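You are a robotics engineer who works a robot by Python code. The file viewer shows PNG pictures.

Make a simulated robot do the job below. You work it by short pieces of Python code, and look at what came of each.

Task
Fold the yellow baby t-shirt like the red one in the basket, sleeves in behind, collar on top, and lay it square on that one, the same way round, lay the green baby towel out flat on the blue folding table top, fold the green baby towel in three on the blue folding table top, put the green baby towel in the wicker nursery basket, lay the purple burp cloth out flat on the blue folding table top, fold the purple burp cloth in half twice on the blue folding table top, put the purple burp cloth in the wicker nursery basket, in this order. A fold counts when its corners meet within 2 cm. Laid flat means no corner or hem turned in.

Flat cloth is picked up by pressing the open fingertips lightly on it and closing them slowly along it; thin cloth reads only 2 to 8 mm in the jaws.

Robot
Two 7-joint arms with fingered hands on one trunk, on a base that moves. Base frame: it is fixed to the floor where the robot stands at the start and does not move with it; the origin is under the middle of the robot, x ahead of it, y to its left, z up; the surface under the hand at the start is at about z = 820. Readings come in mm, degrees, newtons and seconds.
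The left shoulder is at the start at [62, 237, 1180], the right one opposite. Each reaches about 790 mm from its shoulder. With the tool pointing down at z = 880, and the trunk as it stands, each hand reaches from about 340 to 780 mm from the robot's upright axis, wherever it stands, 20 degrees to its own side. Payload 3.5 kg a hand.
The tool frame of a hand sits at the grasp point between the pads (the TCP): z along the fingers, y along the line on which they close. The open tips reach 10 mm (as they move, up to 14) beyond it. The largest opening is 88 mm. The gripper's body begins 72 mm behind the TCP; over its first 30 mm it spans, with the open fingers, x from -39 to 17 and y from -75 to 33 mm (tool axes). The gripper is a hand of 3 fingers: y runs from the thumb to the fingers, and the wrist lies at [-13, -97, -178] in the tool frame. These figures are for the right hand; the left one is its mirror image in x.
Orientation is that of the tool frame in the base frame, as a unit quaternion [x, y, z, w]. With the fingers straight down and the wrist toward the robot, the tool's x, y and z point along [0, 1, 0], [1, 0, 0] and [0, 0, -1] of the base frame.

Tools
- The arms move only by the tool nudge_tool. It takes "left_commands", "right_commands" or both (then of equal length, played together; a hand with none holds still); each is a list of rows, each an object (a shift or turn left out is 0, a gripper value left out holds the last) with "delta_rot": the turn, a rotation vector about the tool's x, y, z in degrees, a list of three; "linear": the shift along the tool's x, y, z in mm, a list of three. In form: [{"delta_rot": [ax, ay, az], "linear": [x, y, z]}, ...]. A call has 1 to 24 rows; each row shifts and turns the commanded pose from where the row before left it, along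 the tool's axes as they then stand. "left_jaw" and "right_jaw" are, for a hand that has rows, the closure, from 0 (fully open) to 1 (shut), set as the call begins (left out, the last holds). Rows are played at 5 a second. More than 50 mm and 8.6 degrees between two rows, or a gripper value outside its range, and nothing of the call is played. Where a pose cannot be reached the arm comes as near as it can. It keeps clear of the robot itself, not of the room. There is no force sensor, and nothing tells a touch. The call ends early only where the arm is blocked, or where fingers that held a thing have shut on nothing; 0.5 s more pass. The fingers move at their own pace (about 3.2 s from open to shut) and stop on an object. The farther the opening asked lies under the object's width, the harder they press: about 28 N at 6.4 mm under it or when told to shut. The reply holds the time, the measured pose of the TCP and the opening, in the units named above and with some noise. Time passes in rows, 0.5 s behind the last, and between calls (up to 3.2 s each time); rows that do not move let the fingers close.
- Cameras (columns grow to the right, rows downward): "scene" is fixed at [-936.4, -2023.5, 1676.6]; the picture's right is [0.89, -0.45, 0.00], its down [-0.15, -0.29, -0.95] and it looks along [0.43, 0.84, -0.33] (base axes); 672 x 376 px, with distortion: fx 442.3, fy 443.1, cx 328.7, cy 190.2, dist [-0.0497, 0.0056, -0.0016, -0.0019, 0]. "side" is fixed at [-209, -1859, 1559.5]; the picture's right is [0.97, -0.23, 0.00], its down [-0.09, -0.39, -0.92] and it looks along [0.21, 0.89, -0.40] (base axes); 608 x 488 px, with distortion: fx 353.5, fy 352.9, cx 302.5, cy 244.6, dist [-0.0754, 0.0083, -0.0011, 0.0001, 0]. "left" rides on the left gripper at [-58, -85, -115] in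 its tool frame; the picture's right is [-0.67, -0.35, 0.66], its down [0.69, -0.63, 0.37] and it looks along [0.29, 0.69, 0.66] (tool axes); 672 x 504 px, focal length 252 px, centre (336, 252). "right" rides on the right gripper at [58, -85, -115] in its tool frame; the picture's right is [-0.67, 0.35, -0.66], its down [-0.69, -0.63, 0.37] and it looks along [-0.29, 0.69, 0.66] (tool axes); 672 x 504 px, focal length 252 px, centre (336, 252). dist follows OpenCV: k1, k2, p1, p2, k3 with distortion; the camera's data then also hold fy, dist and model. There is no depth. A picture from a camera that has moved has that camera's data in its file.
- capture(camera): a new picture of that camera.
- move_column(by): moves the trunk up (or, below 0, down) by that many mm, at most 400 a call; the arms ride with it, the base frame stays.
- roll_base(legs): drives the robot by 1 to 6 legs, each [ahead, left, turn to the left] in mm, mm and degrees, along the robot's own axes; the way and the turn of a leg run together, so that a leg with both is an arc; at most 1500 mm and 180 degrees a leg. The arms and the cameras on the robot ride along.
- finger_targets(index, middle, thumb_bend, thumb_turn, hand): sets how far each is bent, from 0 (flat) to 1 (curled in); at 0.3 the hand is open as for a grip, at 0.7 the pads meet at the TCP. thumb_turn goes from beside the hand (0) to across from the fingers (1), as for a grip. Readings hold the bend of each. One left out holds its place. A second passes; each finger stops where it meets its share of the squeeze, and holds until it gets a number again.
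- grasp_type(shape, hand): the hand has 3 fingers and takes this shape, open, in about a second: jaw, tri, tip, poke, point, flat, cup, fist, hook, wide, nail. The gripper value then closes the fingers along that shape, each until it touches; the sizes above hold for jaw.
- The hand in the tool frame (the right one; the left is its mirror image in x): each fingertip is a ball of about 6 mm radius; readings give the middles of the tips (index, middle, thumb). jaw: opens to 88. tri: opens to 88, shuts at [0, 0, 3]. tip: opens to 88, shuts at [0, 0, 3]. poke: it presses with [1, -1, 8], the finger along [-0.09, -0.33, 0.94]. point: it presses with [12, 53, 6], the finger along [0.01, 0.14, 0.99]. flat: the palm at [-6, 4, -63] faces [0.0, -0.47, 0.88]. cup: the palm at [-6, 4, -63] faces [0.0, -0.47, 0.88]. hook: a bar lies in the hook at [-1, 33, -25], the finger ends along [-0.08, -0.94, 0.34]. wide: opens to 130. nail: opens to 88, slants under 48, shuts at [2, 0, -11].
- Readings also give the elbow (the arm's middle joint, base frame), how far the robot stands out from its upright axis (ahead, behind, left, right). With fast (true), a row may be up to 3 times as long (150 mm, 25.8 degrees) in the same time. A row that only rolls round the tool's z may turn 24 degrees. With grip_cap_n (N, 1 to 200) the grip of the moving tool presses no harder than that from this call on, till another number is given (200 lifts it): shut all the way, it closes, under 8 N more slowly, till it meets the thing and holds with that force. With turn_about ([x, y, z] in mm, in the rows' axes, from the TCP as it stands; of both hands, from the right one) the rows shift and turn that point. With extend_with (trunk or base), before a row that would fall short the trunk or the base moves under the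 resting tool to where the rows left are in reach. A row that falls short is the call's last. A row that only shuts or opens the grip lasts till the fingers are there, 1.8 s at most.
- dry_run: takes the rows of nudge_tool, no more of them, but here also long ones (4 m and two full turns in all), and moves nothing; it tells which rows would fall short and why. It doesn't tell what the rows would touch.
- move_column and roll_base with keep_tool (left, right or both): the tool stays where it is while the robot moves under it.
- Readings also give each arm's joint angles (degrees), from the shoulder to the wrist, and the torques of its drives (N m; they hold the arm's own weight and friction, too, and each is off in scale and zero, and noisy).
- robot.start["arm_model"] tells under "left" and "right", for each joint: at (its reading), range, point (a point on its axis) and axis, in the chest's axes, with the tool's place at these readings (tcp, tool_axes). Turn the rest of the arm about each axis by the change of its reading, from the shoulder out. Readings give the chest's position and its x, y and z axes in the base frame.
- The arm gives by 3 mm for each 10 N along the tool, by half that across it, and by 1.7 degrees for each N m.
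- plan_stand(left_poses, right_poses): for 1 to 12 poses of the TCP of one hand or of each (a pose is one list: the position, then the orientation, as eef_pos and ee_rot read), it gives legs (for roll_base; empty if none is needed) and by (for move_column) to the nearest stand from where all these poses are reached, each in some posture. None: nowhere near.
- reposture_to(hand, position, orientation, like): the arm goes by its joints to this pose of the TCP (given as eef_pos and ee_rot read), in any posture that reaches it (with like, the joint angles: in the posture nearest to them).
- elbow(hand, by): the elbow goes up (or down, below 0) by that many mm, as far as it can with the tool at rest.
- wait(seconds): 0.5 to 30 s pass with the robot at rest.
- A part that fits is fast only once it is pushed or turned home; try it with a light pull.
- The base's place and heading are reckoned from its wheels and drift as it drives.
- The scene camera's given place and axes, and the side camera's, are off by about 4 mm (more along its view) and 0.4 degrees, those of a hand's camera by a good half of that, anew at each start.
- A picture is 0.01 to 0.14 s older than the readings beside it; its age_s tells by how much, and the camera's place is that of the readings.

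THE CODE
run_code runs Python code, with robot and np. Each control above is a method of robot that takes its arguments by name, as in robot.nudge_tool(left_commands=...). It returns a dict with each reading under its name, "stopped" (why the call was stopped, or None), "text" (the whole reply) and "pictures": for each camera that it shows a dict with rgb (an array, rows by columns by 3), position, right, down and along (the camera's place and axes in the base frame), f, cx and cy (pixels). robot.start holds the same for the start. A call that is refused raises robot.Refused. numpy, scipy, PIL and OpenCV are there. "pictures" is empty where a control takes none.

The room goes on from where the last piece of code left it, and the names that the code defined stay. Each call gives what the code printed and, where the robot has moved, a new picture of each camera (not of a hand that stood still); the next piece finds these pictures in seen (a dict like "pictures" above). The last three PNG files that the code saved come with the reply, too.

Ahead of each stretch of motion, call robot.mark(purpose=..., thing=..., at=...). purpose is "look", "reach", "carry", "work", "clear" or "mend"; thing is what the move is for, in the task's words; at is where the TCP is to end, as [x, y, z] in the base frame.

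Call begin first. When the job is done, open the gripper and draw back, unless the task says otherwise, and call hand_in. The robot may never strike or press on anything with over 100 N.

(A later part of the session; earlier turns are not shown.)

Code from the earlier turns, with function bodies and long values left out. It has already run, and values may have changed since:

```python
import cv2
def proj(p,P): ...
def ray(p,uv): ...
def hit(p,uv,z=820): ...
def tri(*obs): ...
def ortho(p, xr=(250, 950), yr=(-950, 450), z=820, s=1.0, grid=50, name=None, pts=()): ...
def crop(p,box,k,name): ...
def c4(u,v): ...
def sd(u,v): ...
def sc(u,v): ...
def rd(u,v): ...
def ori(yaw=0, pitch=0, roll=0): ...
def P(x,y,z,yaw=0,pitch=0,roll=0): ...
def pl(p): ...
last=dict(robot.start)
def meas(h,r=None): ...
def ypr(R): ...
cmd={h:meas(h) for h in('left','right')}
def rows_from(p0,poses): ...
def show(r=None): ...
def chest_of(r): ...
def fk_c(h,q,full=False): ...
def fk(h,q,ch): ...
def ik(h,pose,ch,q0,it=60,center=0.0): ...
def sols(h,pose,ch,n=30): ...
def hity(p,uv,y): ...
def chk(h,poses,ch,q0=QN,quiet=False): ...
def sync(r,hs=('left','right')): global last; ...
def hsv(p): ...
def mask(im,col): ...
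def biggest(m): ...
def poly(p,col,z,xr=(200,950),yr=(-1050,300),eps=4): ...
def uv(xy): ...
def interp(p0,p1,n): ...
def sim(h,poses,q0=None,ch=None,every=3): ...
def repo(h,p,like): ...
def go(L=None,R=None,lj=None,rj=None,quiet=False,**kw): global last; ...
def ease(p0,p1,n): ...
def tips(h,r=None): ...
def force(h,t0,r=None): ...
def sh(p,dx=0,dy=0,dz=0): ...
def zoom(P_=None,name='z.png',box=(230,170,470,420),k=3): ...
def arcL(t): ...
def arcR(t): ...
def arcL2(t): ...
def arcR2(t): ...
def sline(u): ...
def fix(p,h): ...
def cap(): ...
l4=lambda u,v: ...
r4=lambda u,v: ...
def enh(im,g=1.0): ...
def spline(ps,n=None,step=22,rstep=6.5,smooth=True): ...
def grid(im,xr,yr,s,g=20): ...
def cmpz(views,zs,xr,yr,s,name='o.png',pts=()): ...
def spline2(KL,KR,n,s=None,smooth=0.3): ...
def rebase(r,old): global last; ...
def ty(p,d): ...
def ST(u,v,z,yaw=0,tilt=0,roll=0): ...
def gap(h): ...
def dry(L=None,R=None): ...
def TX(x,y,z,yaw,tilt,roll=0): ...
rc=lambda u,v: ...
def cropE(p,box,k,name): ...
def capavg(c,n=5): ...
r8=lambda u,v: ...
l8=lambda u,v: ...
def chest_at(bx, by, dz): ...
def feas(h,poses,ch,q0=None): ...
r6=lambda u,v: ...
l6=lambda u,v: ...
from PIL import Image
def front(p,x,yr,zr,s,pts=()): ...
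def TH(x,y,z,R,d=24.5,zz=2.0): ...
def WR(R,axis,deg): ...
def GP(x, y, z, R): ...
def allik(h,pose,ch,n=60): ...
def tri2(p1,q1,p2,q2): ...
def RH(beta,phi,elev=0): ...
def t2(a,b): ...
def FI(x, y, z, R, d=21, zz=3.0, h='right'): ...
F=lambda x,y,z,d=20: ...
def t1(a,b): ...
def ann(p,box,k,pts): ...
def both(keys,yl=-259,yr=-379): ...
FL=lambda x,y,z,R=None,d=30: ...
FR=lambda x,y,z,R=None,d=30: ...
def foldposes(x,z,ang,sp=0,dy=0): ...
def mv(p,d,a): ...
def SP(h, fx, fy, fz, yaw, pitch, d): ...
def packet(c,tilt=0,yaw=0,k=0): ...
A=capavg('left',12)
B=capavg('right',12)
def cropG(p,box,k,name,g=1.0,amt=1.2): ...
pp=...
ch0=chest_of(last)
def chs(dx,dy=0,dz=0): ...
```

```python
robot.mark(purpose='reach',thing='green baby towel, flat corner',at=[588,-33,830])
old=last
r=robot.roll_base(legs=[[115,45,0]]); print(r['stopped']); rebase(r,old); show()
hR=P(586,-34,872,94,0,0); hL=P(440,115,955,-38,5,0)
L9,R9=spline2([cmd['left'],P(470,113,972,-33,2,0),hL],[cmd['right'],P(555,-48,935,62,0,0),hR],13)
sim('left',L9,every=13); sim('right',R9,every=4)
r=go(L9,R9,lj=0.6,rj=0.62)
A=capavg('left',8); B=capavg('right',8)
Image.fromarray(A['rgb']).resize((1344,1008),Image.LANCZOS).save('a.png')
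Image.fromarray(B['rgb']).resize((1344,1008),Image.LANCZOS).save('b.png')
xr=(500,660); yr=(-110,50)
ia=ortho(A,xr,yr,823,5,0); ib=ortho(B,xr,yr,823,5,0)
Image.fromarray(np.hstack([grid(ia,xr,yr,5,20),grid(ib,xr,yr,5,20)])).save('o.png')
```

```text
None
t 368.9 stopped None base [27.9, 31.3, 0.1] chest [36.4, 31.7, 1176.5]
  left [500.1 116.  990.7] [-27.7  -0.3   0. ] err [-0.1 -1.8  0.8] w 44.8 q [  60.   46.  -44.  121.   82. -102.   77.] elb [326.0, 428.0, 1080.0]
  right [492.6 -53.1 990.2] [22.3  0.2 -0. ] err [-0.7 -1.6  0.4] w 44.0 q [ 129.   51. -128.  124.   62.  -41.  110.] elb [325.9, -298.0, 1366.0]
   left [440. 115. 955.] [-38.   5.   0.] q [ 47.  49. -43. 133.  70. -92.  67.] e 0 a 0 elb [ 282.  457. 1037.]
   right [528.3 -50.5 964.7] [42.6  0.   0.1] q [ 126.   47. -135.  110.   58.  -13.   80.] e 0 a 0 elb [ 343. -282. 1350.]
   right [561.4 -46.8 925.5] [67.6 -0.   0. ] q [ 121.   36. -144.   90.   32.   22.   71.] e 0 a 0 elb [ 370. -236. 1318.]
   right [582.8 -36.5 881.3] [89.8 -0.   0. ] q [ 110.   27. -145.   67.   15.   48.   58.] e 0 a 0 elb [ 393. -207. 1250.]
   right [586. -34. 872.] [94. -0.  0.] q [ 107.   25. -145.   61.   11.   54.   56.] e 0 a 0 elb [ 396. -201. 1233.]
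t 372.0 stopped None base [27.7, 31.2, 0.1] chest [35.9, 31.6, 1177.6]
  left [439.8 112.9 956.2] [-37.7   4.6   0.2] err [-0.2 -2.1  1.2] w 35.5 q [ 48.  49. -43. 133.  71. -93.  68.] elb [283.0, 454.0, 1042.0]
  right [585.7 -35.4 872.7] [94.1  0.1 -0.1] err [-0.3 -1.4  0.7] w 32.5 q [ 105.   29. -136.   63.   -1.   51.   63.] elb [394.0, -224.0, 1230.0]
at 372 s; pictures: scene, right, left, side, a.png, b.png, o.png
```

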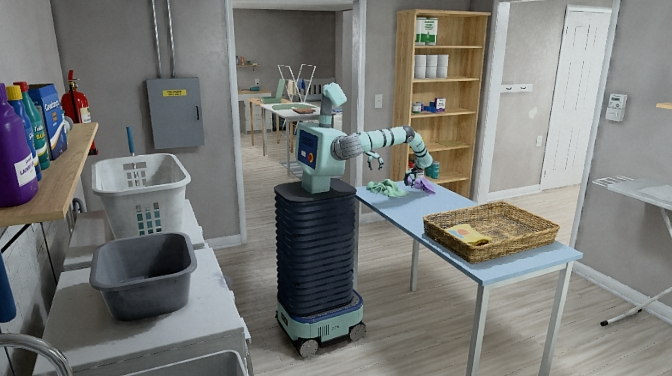

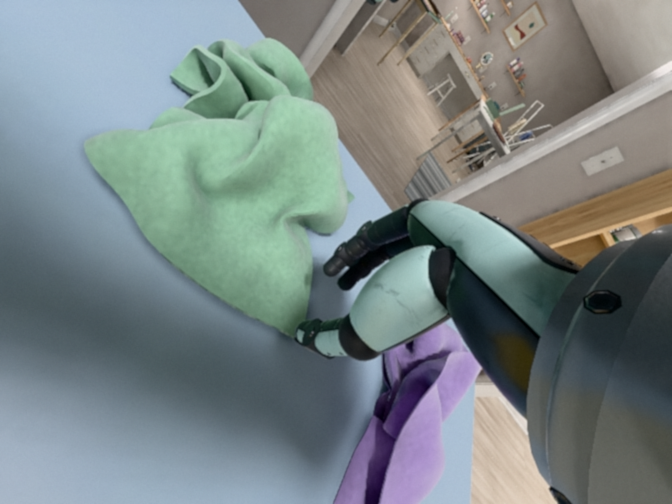

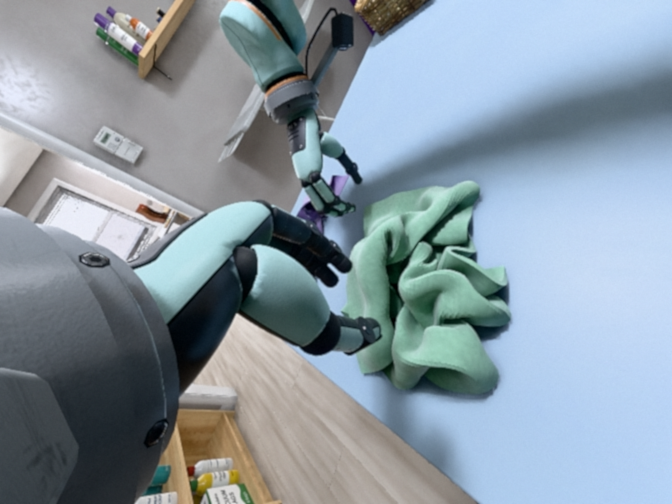

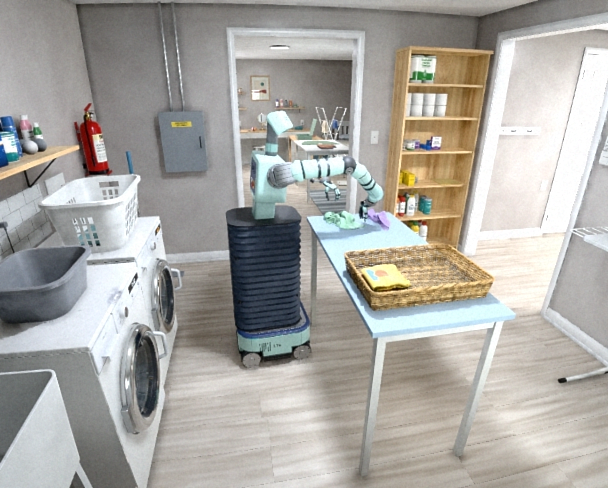

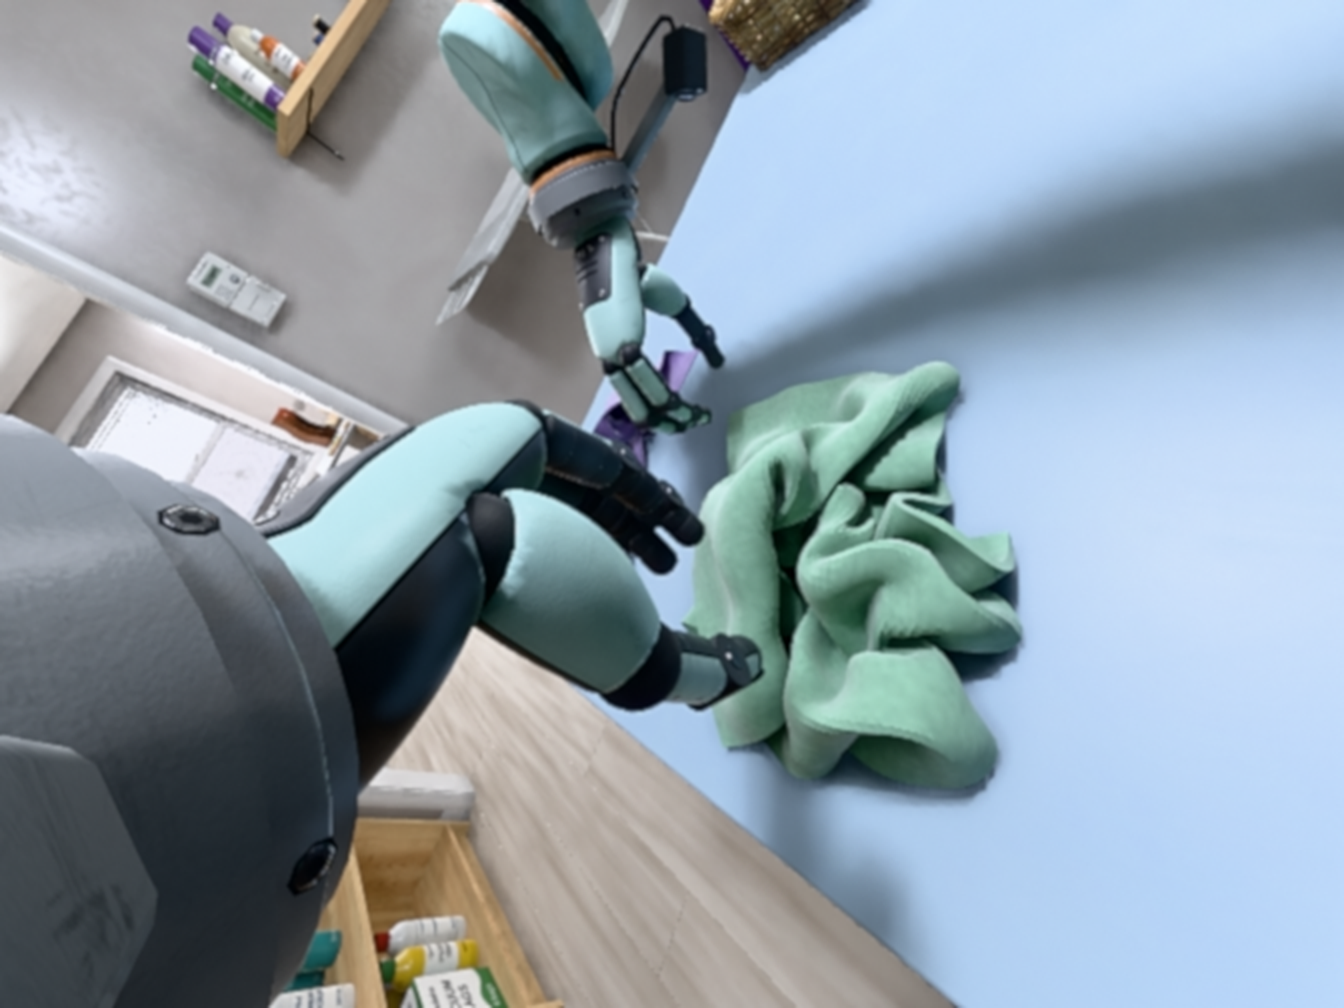

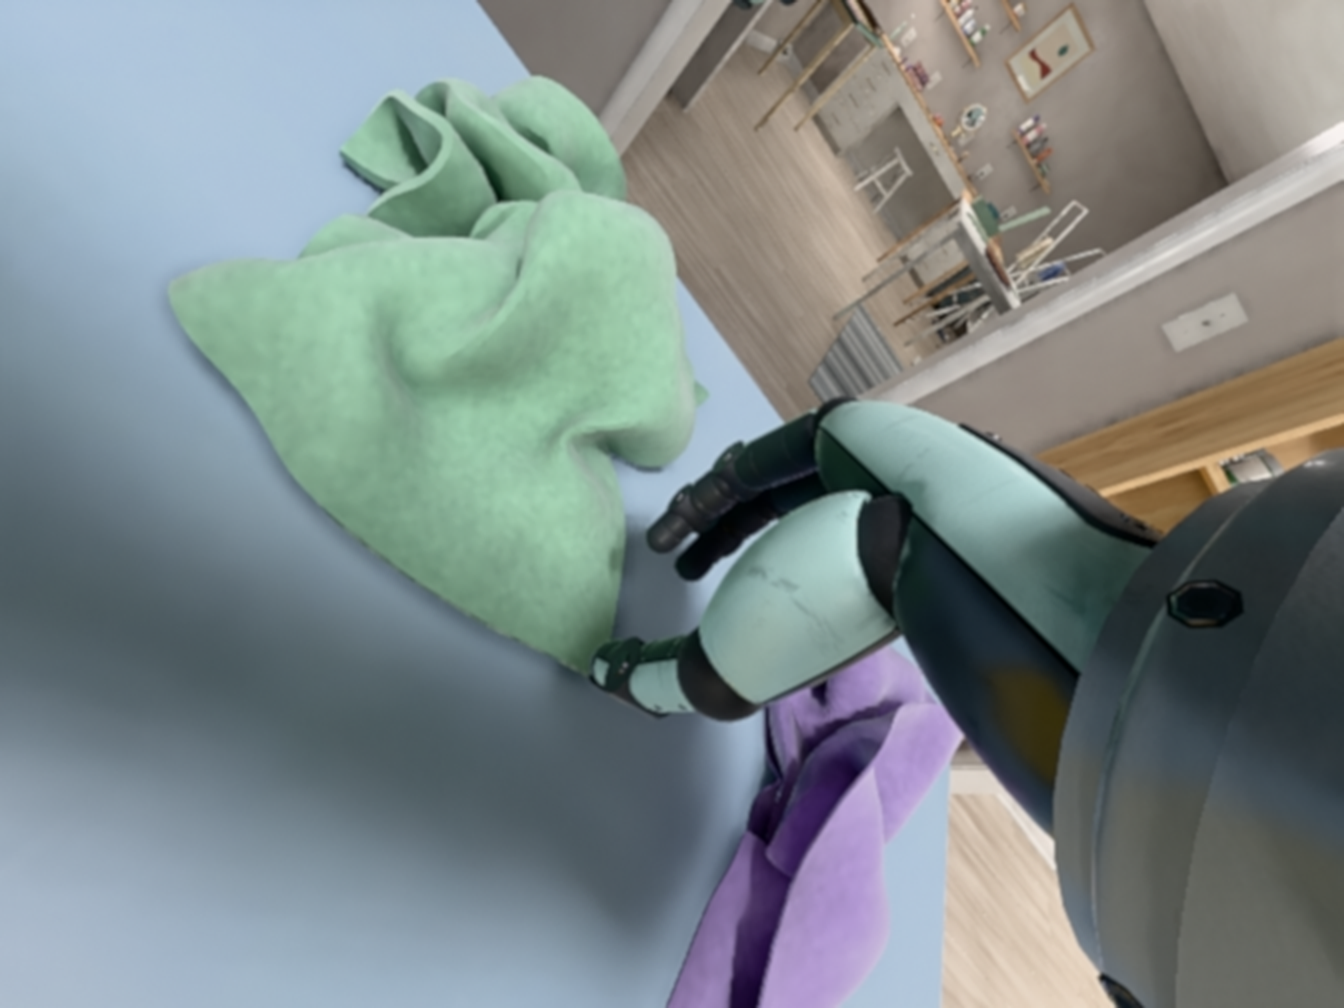

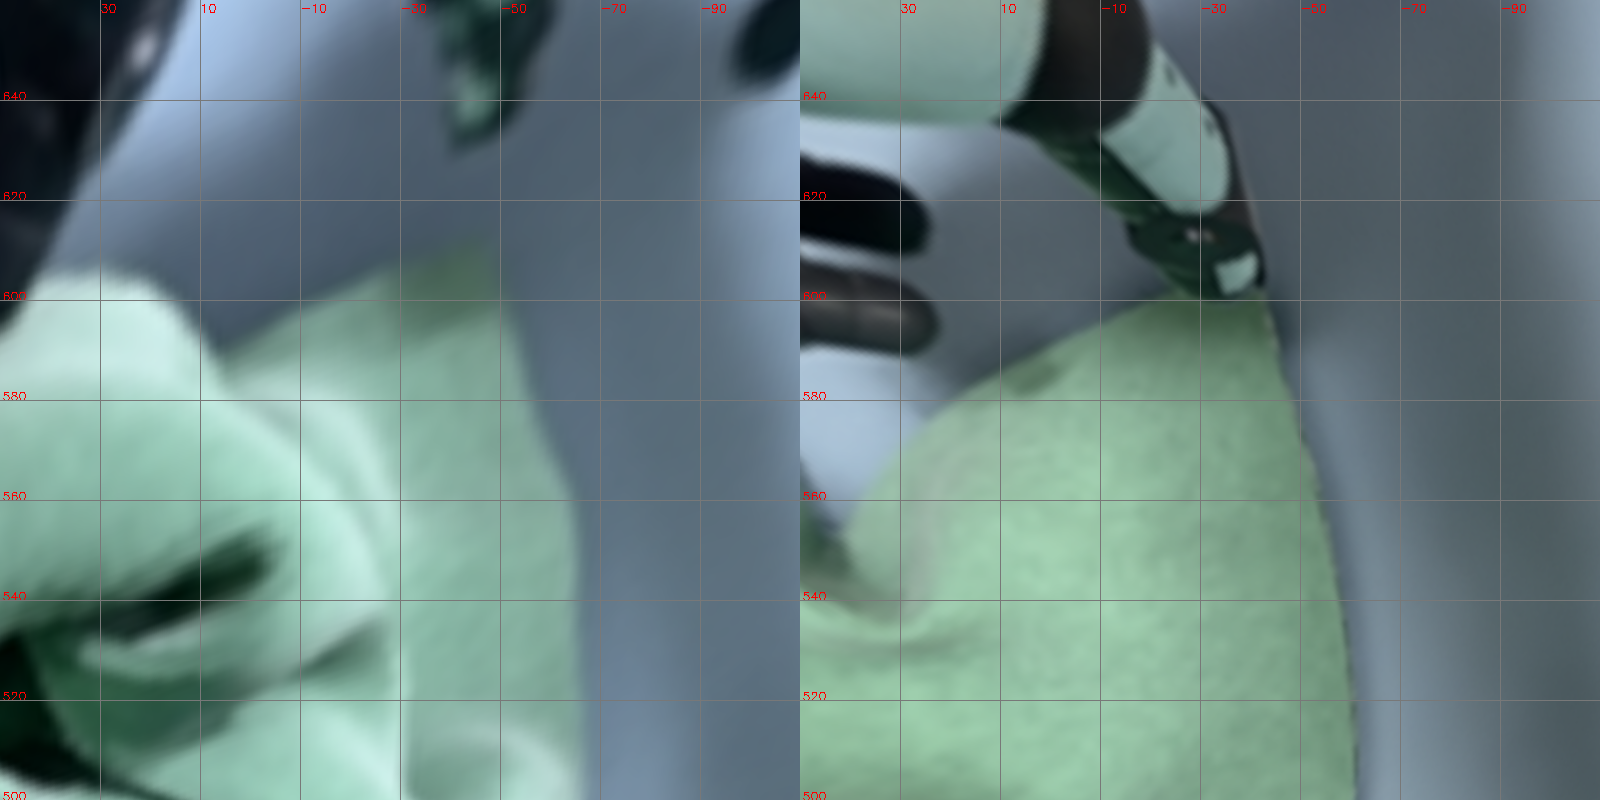

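```python
Rr=ori(99,0,0)
g1=TH(581,-47.5,826.6,Rr,d=22); print(g1[0])
r=go(None,spline([cmd['right'],g1],6),rj=0.635,quiet=True)
print(tips('right').round(1), meas('right',last)[0]-g1[0])
g2=ty(g1,6)
r=go(None,interp(g1,g2,6)+[g2]*3,rj=1.0,grip_cap_n=14)
print(gap('right'),tips('right').round(1))
A=capavg('left',4); B=capavg('right',4)
cropG(B,(200,180,440,400),5,'b.png'); cropG(A,(320,140,480,280),7,'a.png')
```

```text
[577.6 -25.8 828.6]
[[569.8  -6.5 828.4]
 [582.9  -4.8 829.5]
 [581.2 -50.1 828.9]] [-0.4 -1.6  3.3]
t 375.9 stopped None base [27.7, 31.2, 0.1] chest [34.2, 31.6, 1176.3]
  left [438.8 112.7 956.1] [-37.7   4.9   0.1] err [-1.2 -2.3  1.1] w 35.5 q [ 48.  49. -43. 134.  70. -93.  68.] elb [283.0, 455.0, 1040.0]
  right [576.7 -21.3 833.9] [98.9 -0.1 -0.4] err [ 0.1 -1.5  5.3] w 0.0 q [  97.   26. -128.   57.  -12.   52.   64.] elb [396.0, -220.0, 1186.0]
14.1 [[564.8 -18.9 831.3]
 [584.8 -15.3 828.4]
 [576.5 -31.1 830.3]]
at 376 s; pictures: scene, right, side, b.png, a.png
```

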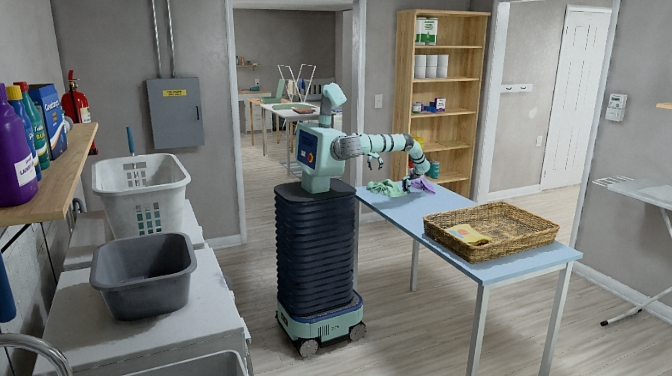

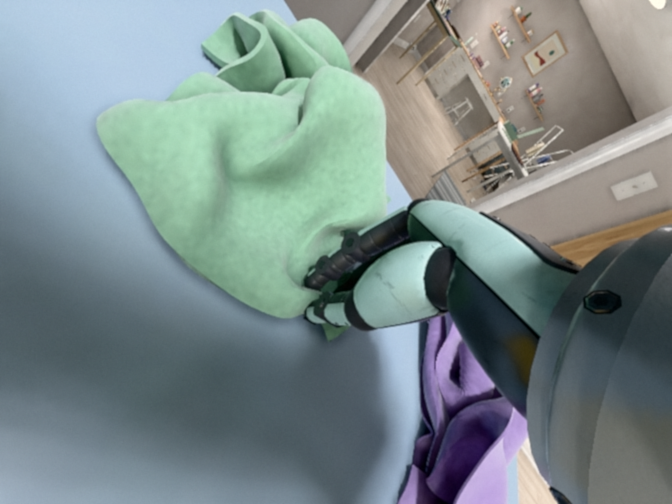

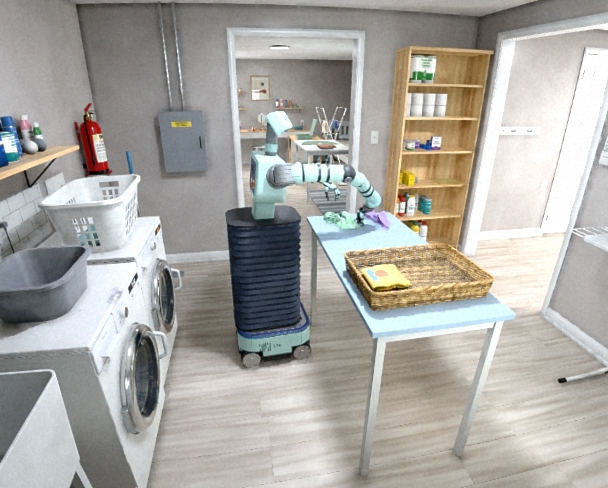

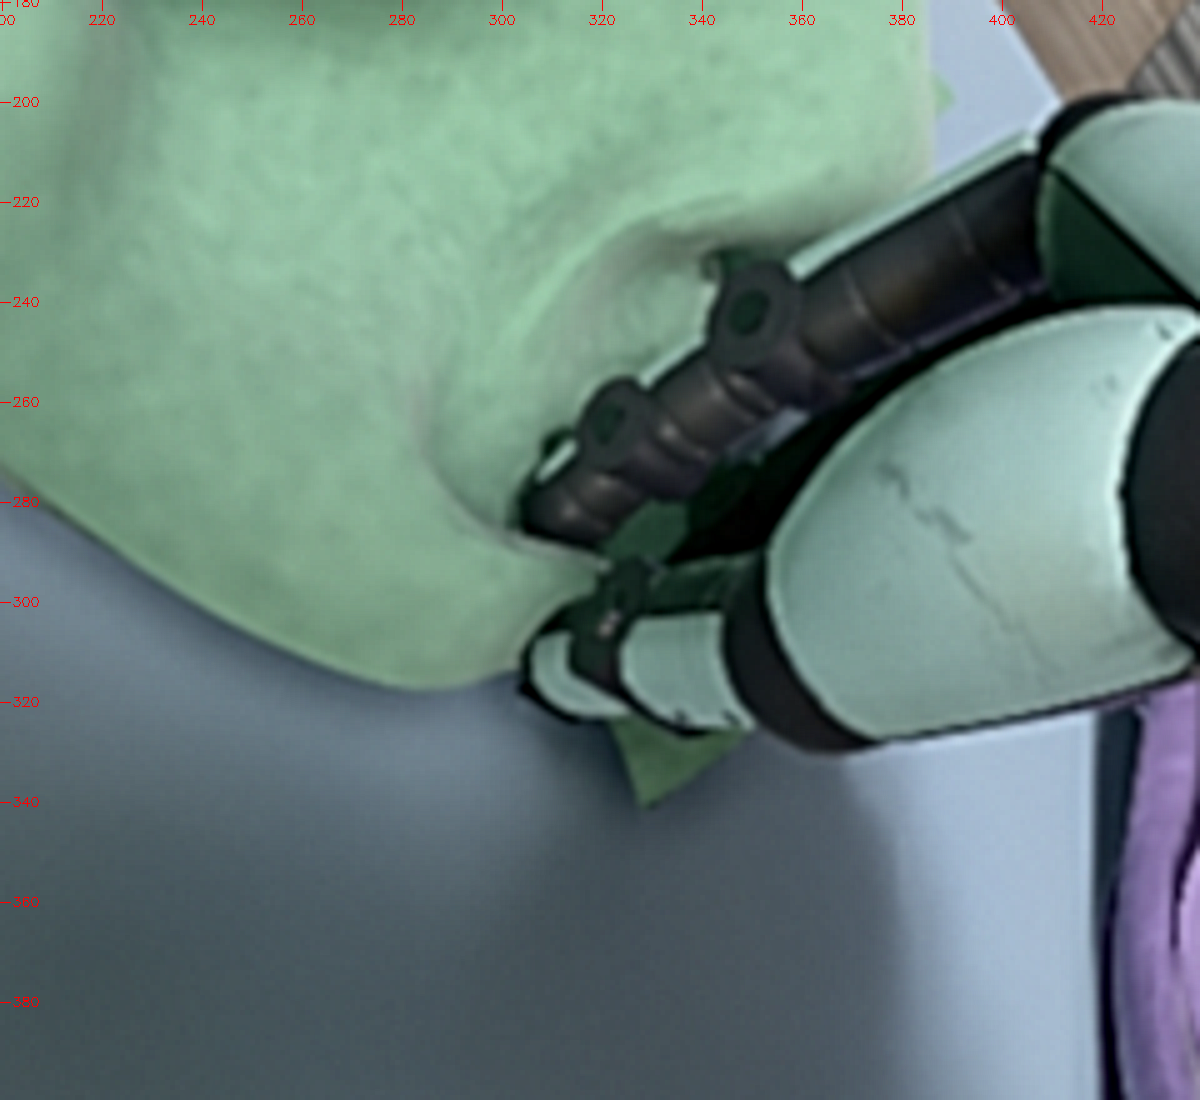

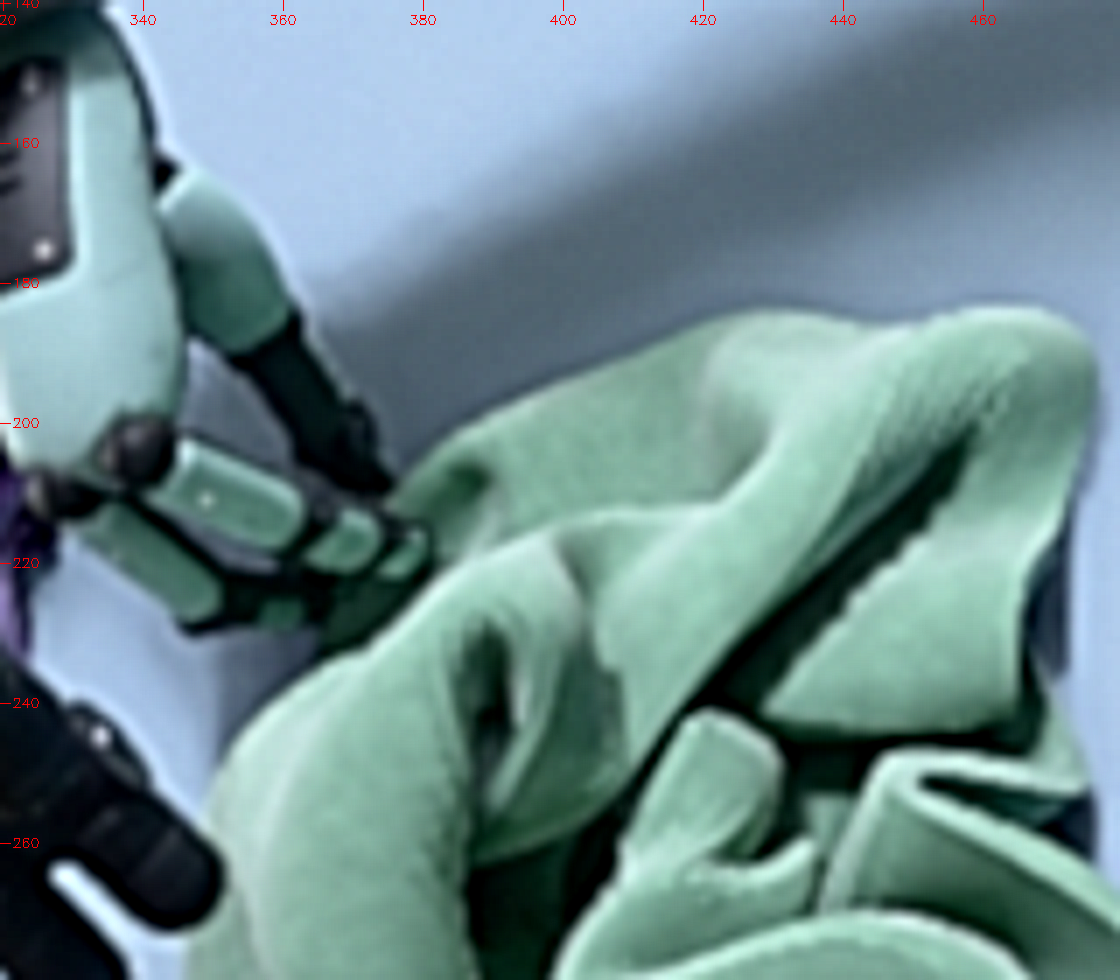

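```python
robot.mark(purpose='work',thing='green baby towel, draw the corner out to open the hem',at=[500,-300,900])
path=spline([cmd['right'],P(570,-45,865,92,0,0),P(540,-160,900,65,5,0),P(500,-290,905,40,10,0)],16)
sim('right',path,every=8)
r=go(None,path)
print(gap('right'))
A=capavg('left',6); B=capavg('right',6)
Image.fromarray(A['rgb']).resize((1344,1008),Image.LANCZOS).save('a.png')
Image.fromarray(B['rgb']).resize((1344,1008),Image.LANCZOS).save('b.png')
```

```text
right [ 544.3 -144.3  898.4] [68.6  4.4 -0.1] q [ 106.   58. -131.   94.    2.   23.   78.] e 0 a 0 elb [ 340. -358. 1270.]
   right [ 500. -290.  905.] [40. 10.  0.] q [  97.   89. -126.  109.    9.    7.   77.] e 0 a 0 elb [ 220. -467. 1260.]
t 379.7 stopped None base [27.7, 31.2, 0.1] chest [34.8, 30.0, 1176.3]
  left [439.4 111.6 956.1] [-37.7   4.9   0.1] err [-0.6 -3.4  1.1] w 35.5 q [ 48.  49. -43. 133.  70. -93.  68.] elb [283.0, 455.0, 1041.0]
  right [ 499.2 -293.3  905.9] [39.9 10.   0.1] err [-0.8 -3.3  0.9] w 0.0 q [  99.   90. -128.  110.    8.    6.   78.] elb [217.0, -470.0, 1262.0]
12.2
at 380 s; pictures: scene, right, side, a.png, b.png
```

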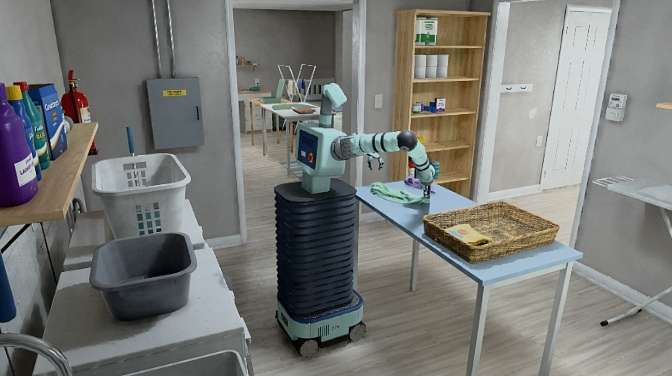

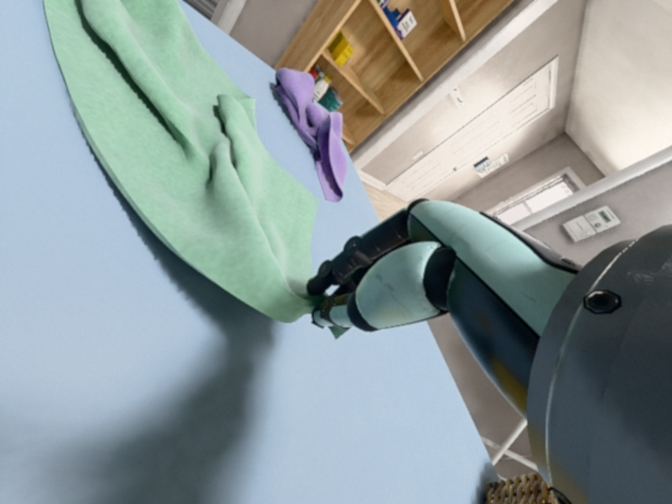

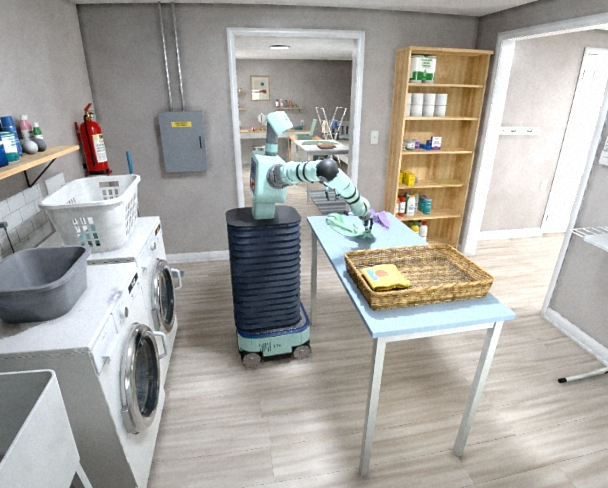

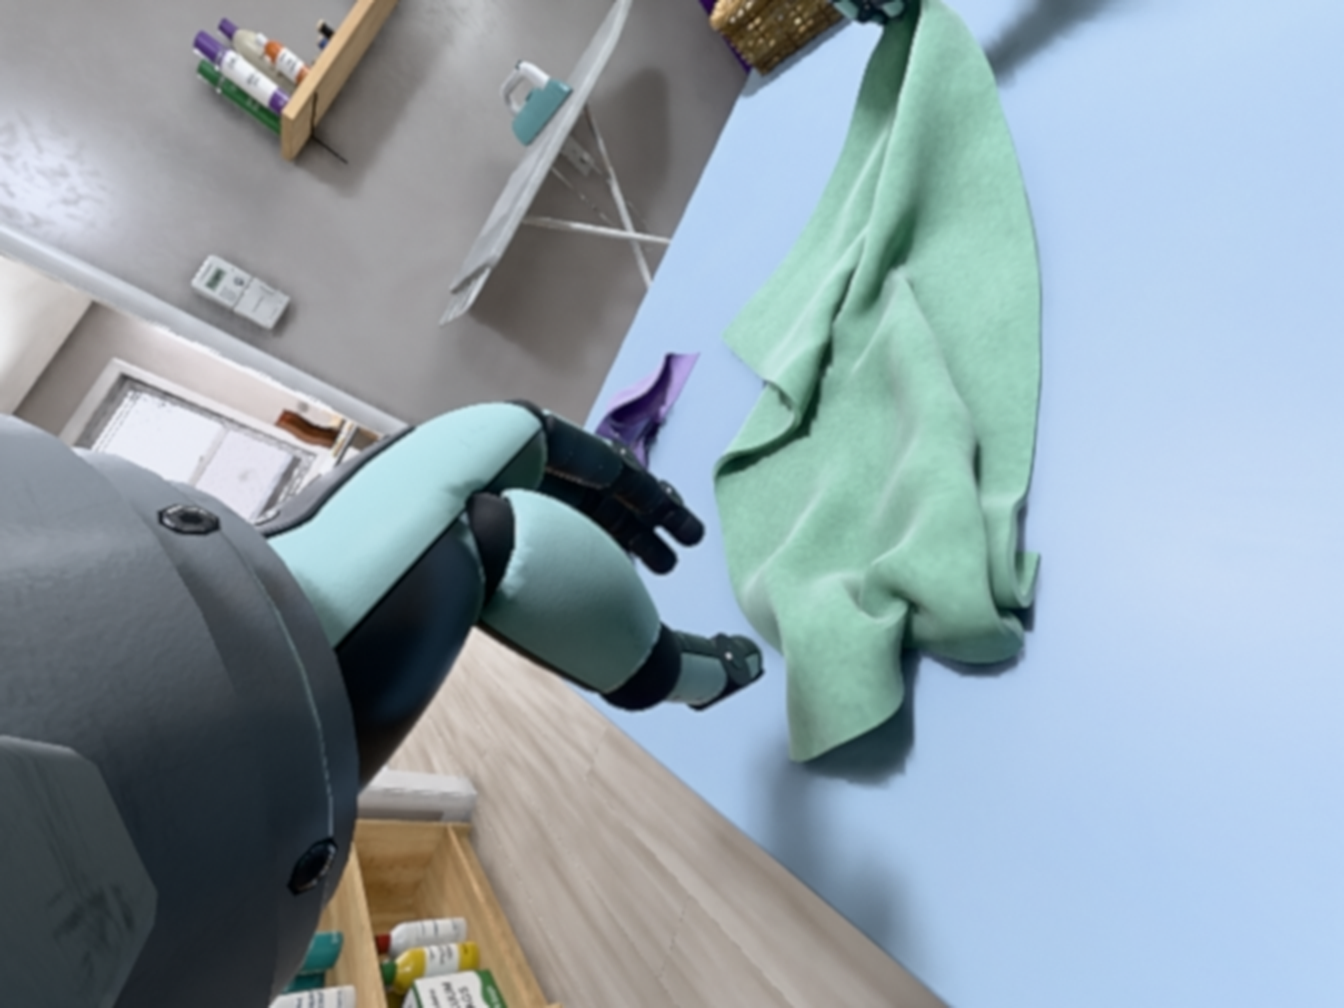

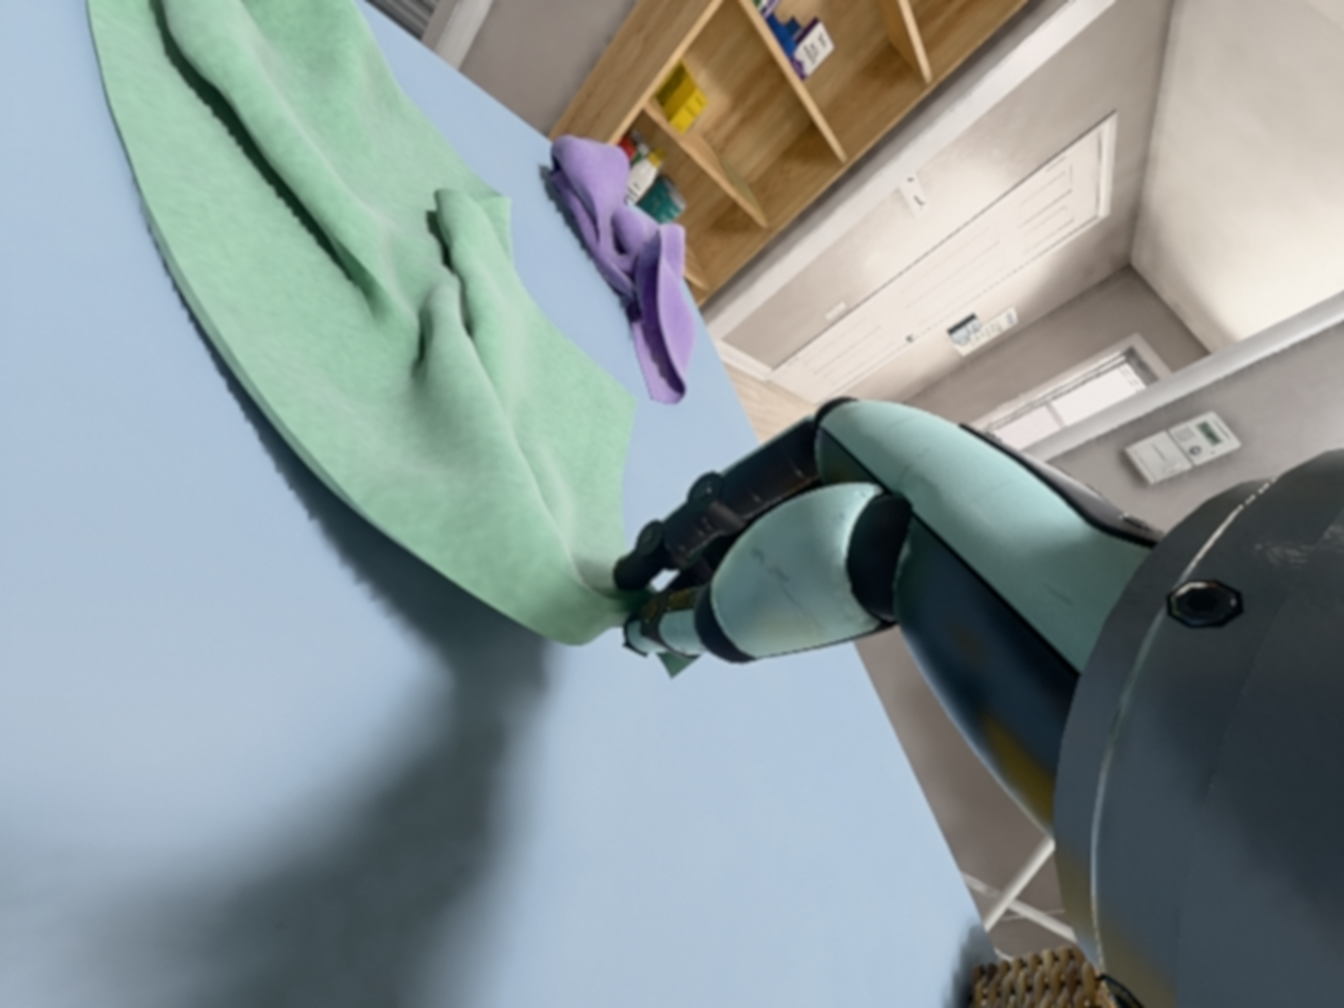

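```python
xr=(340,720); yr=(-330,220)
ia=ortho(A,xr,yr,826,2.4,0)
Image.fromarray(grid(ia,xr,yr,2.4,50)).save('o.png')
print('c4',t2((724,337),(637,402)),hit(A,np.array([724,337])/2,823),hit(B,np.array([637,402])/2,823))
print('c2',hit(A,np.array([1040,553])/2,826),hit(A,np.array([1040,553])/2,835),'c3',hit(A,np.array([793,760])/2,830),hit(A,np.array([793,760])/2,850))
A=capavg('left',12); cropG(A,(380,220,540,400),6,'a.png',0.9)
S=capavg('side',8); cropG(S,(305,195,395,250),12,'s.png')
```

```text
c4 (array([ 656. , -131.9,  825.3]), array([1.5, 1.5])) [ 656.6 -133.   823. ] [ 662.2 -128.4  823. ]
c2 [392.2  42.1 826. ] [389.9  45.3 835. ] c3 [471.8 160.4 830. ] [459.7 157.4 850. ]
at 380 s; pictures: o.png, a.png, s.png
```

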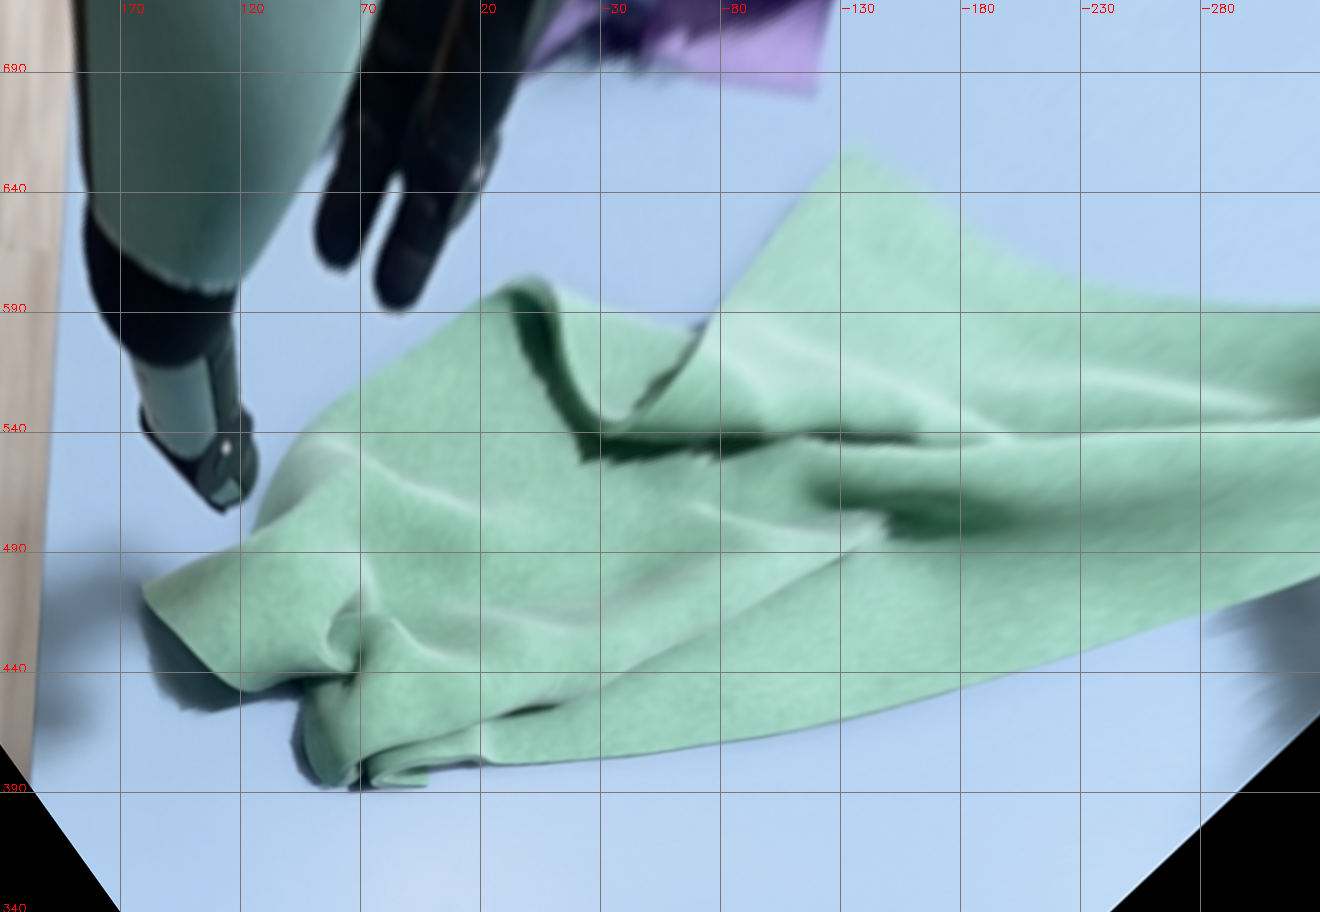

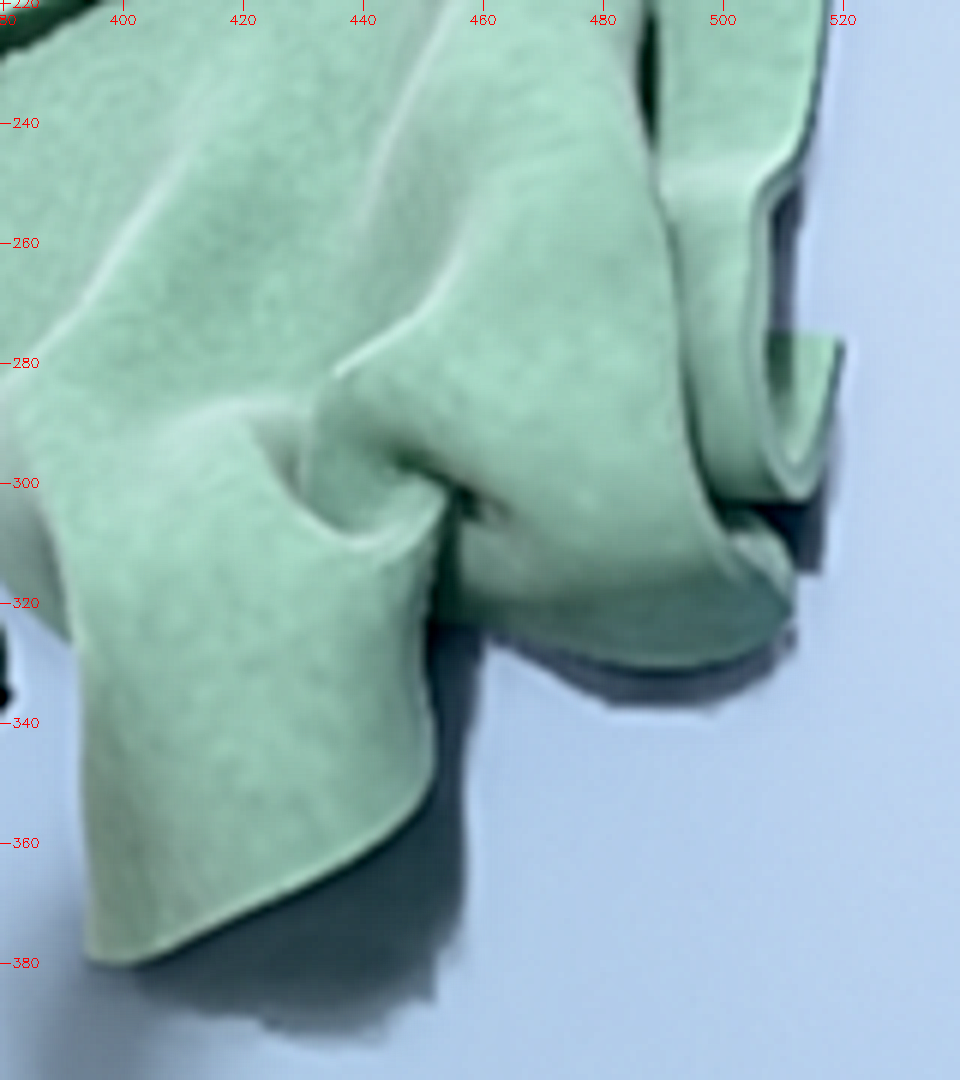

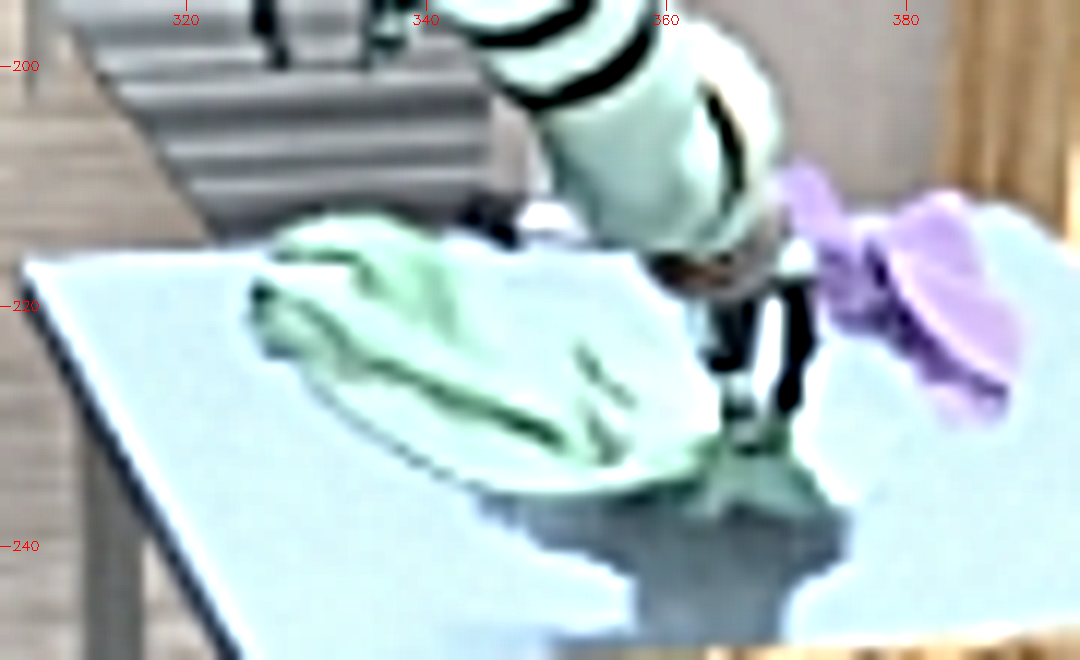

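```python
robot.mark(purpose='reach',thing='green baby towel, second corner of the short hem',at=[625,-131,831])
old=last
r=robot.roll_base(legs=[[0,-240,0]],keep_tool='right'); print(r['stopped']); sync(r); show()
hL=P(622,-128,870,-43,0,0)
path=spline([cmd['left'],P(545,-126,930,-41,2,0),hL],11)
sim('left',path,every=11)
r=go(path,None,lj=0.635)
A=capavg('left',6); B=capavg('right',6)
xr=(560,720); yr=(-210,-50)
ia=ortho(A,xr,yr,823.5,5,0); ib=ortho(B,xr,yr,823.5,5,0)
Image.fromarray(np.hstack([grid(ia,xr,yr,5,20),grid(ib,xr,yr,5,20)])).save('o.png')
```

```text
None
t 385.5 stopped None base [28.1, -220.0, 0.0] chest [35.1, -221.6, 1180.8]
  left [ 440.3 -139.4  956.1] [-37.7   4.9   0.1] err [0. 0. 0.] w 35.5 q [ 47.  49. -43. 133.  70. -92.  68.] elb [280.0, 203.0, 1043.0]
  right [ 499.8 -304.1  906.2] [40.  10.   0.1] err [0. 0. 0.] w 0.0 q [  95.   58. -110.  120.   28.  -38.   99.] elb [345.0, -620.0, 1233.0]
   left [ 622. -128.  870.] [-43.  -0.   0.] q [ 56.  33. -44.  77.  76. -69.  18.] e 0 a 0 elb [ 332.  122. 1037.]
t 388.0 stopped None base [28.1, -219.8, 0.0] chest [35.9, -220.7, 1180.8]
  left [ 622.1 -127.2  869.2] [-43.2  -0.3  -0. ] err [ 0.1  0.8 -0.8] w 32.0 q [ 57.  34. -45.  78.  77. -69.  18.] elb [331.0, 125.0, 1040.0]
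  right [ 499.9 -303.6  906.1] [40.   9.9  0. ] err [ 0.1  0.5 -0.1] w 0.0 q [  95.   58. -110.  120.   28.  -38.   99.] elb [344.0, -620.0, 1233.0]
at 388 s; pictures: scene, right, left, side, o.png
```

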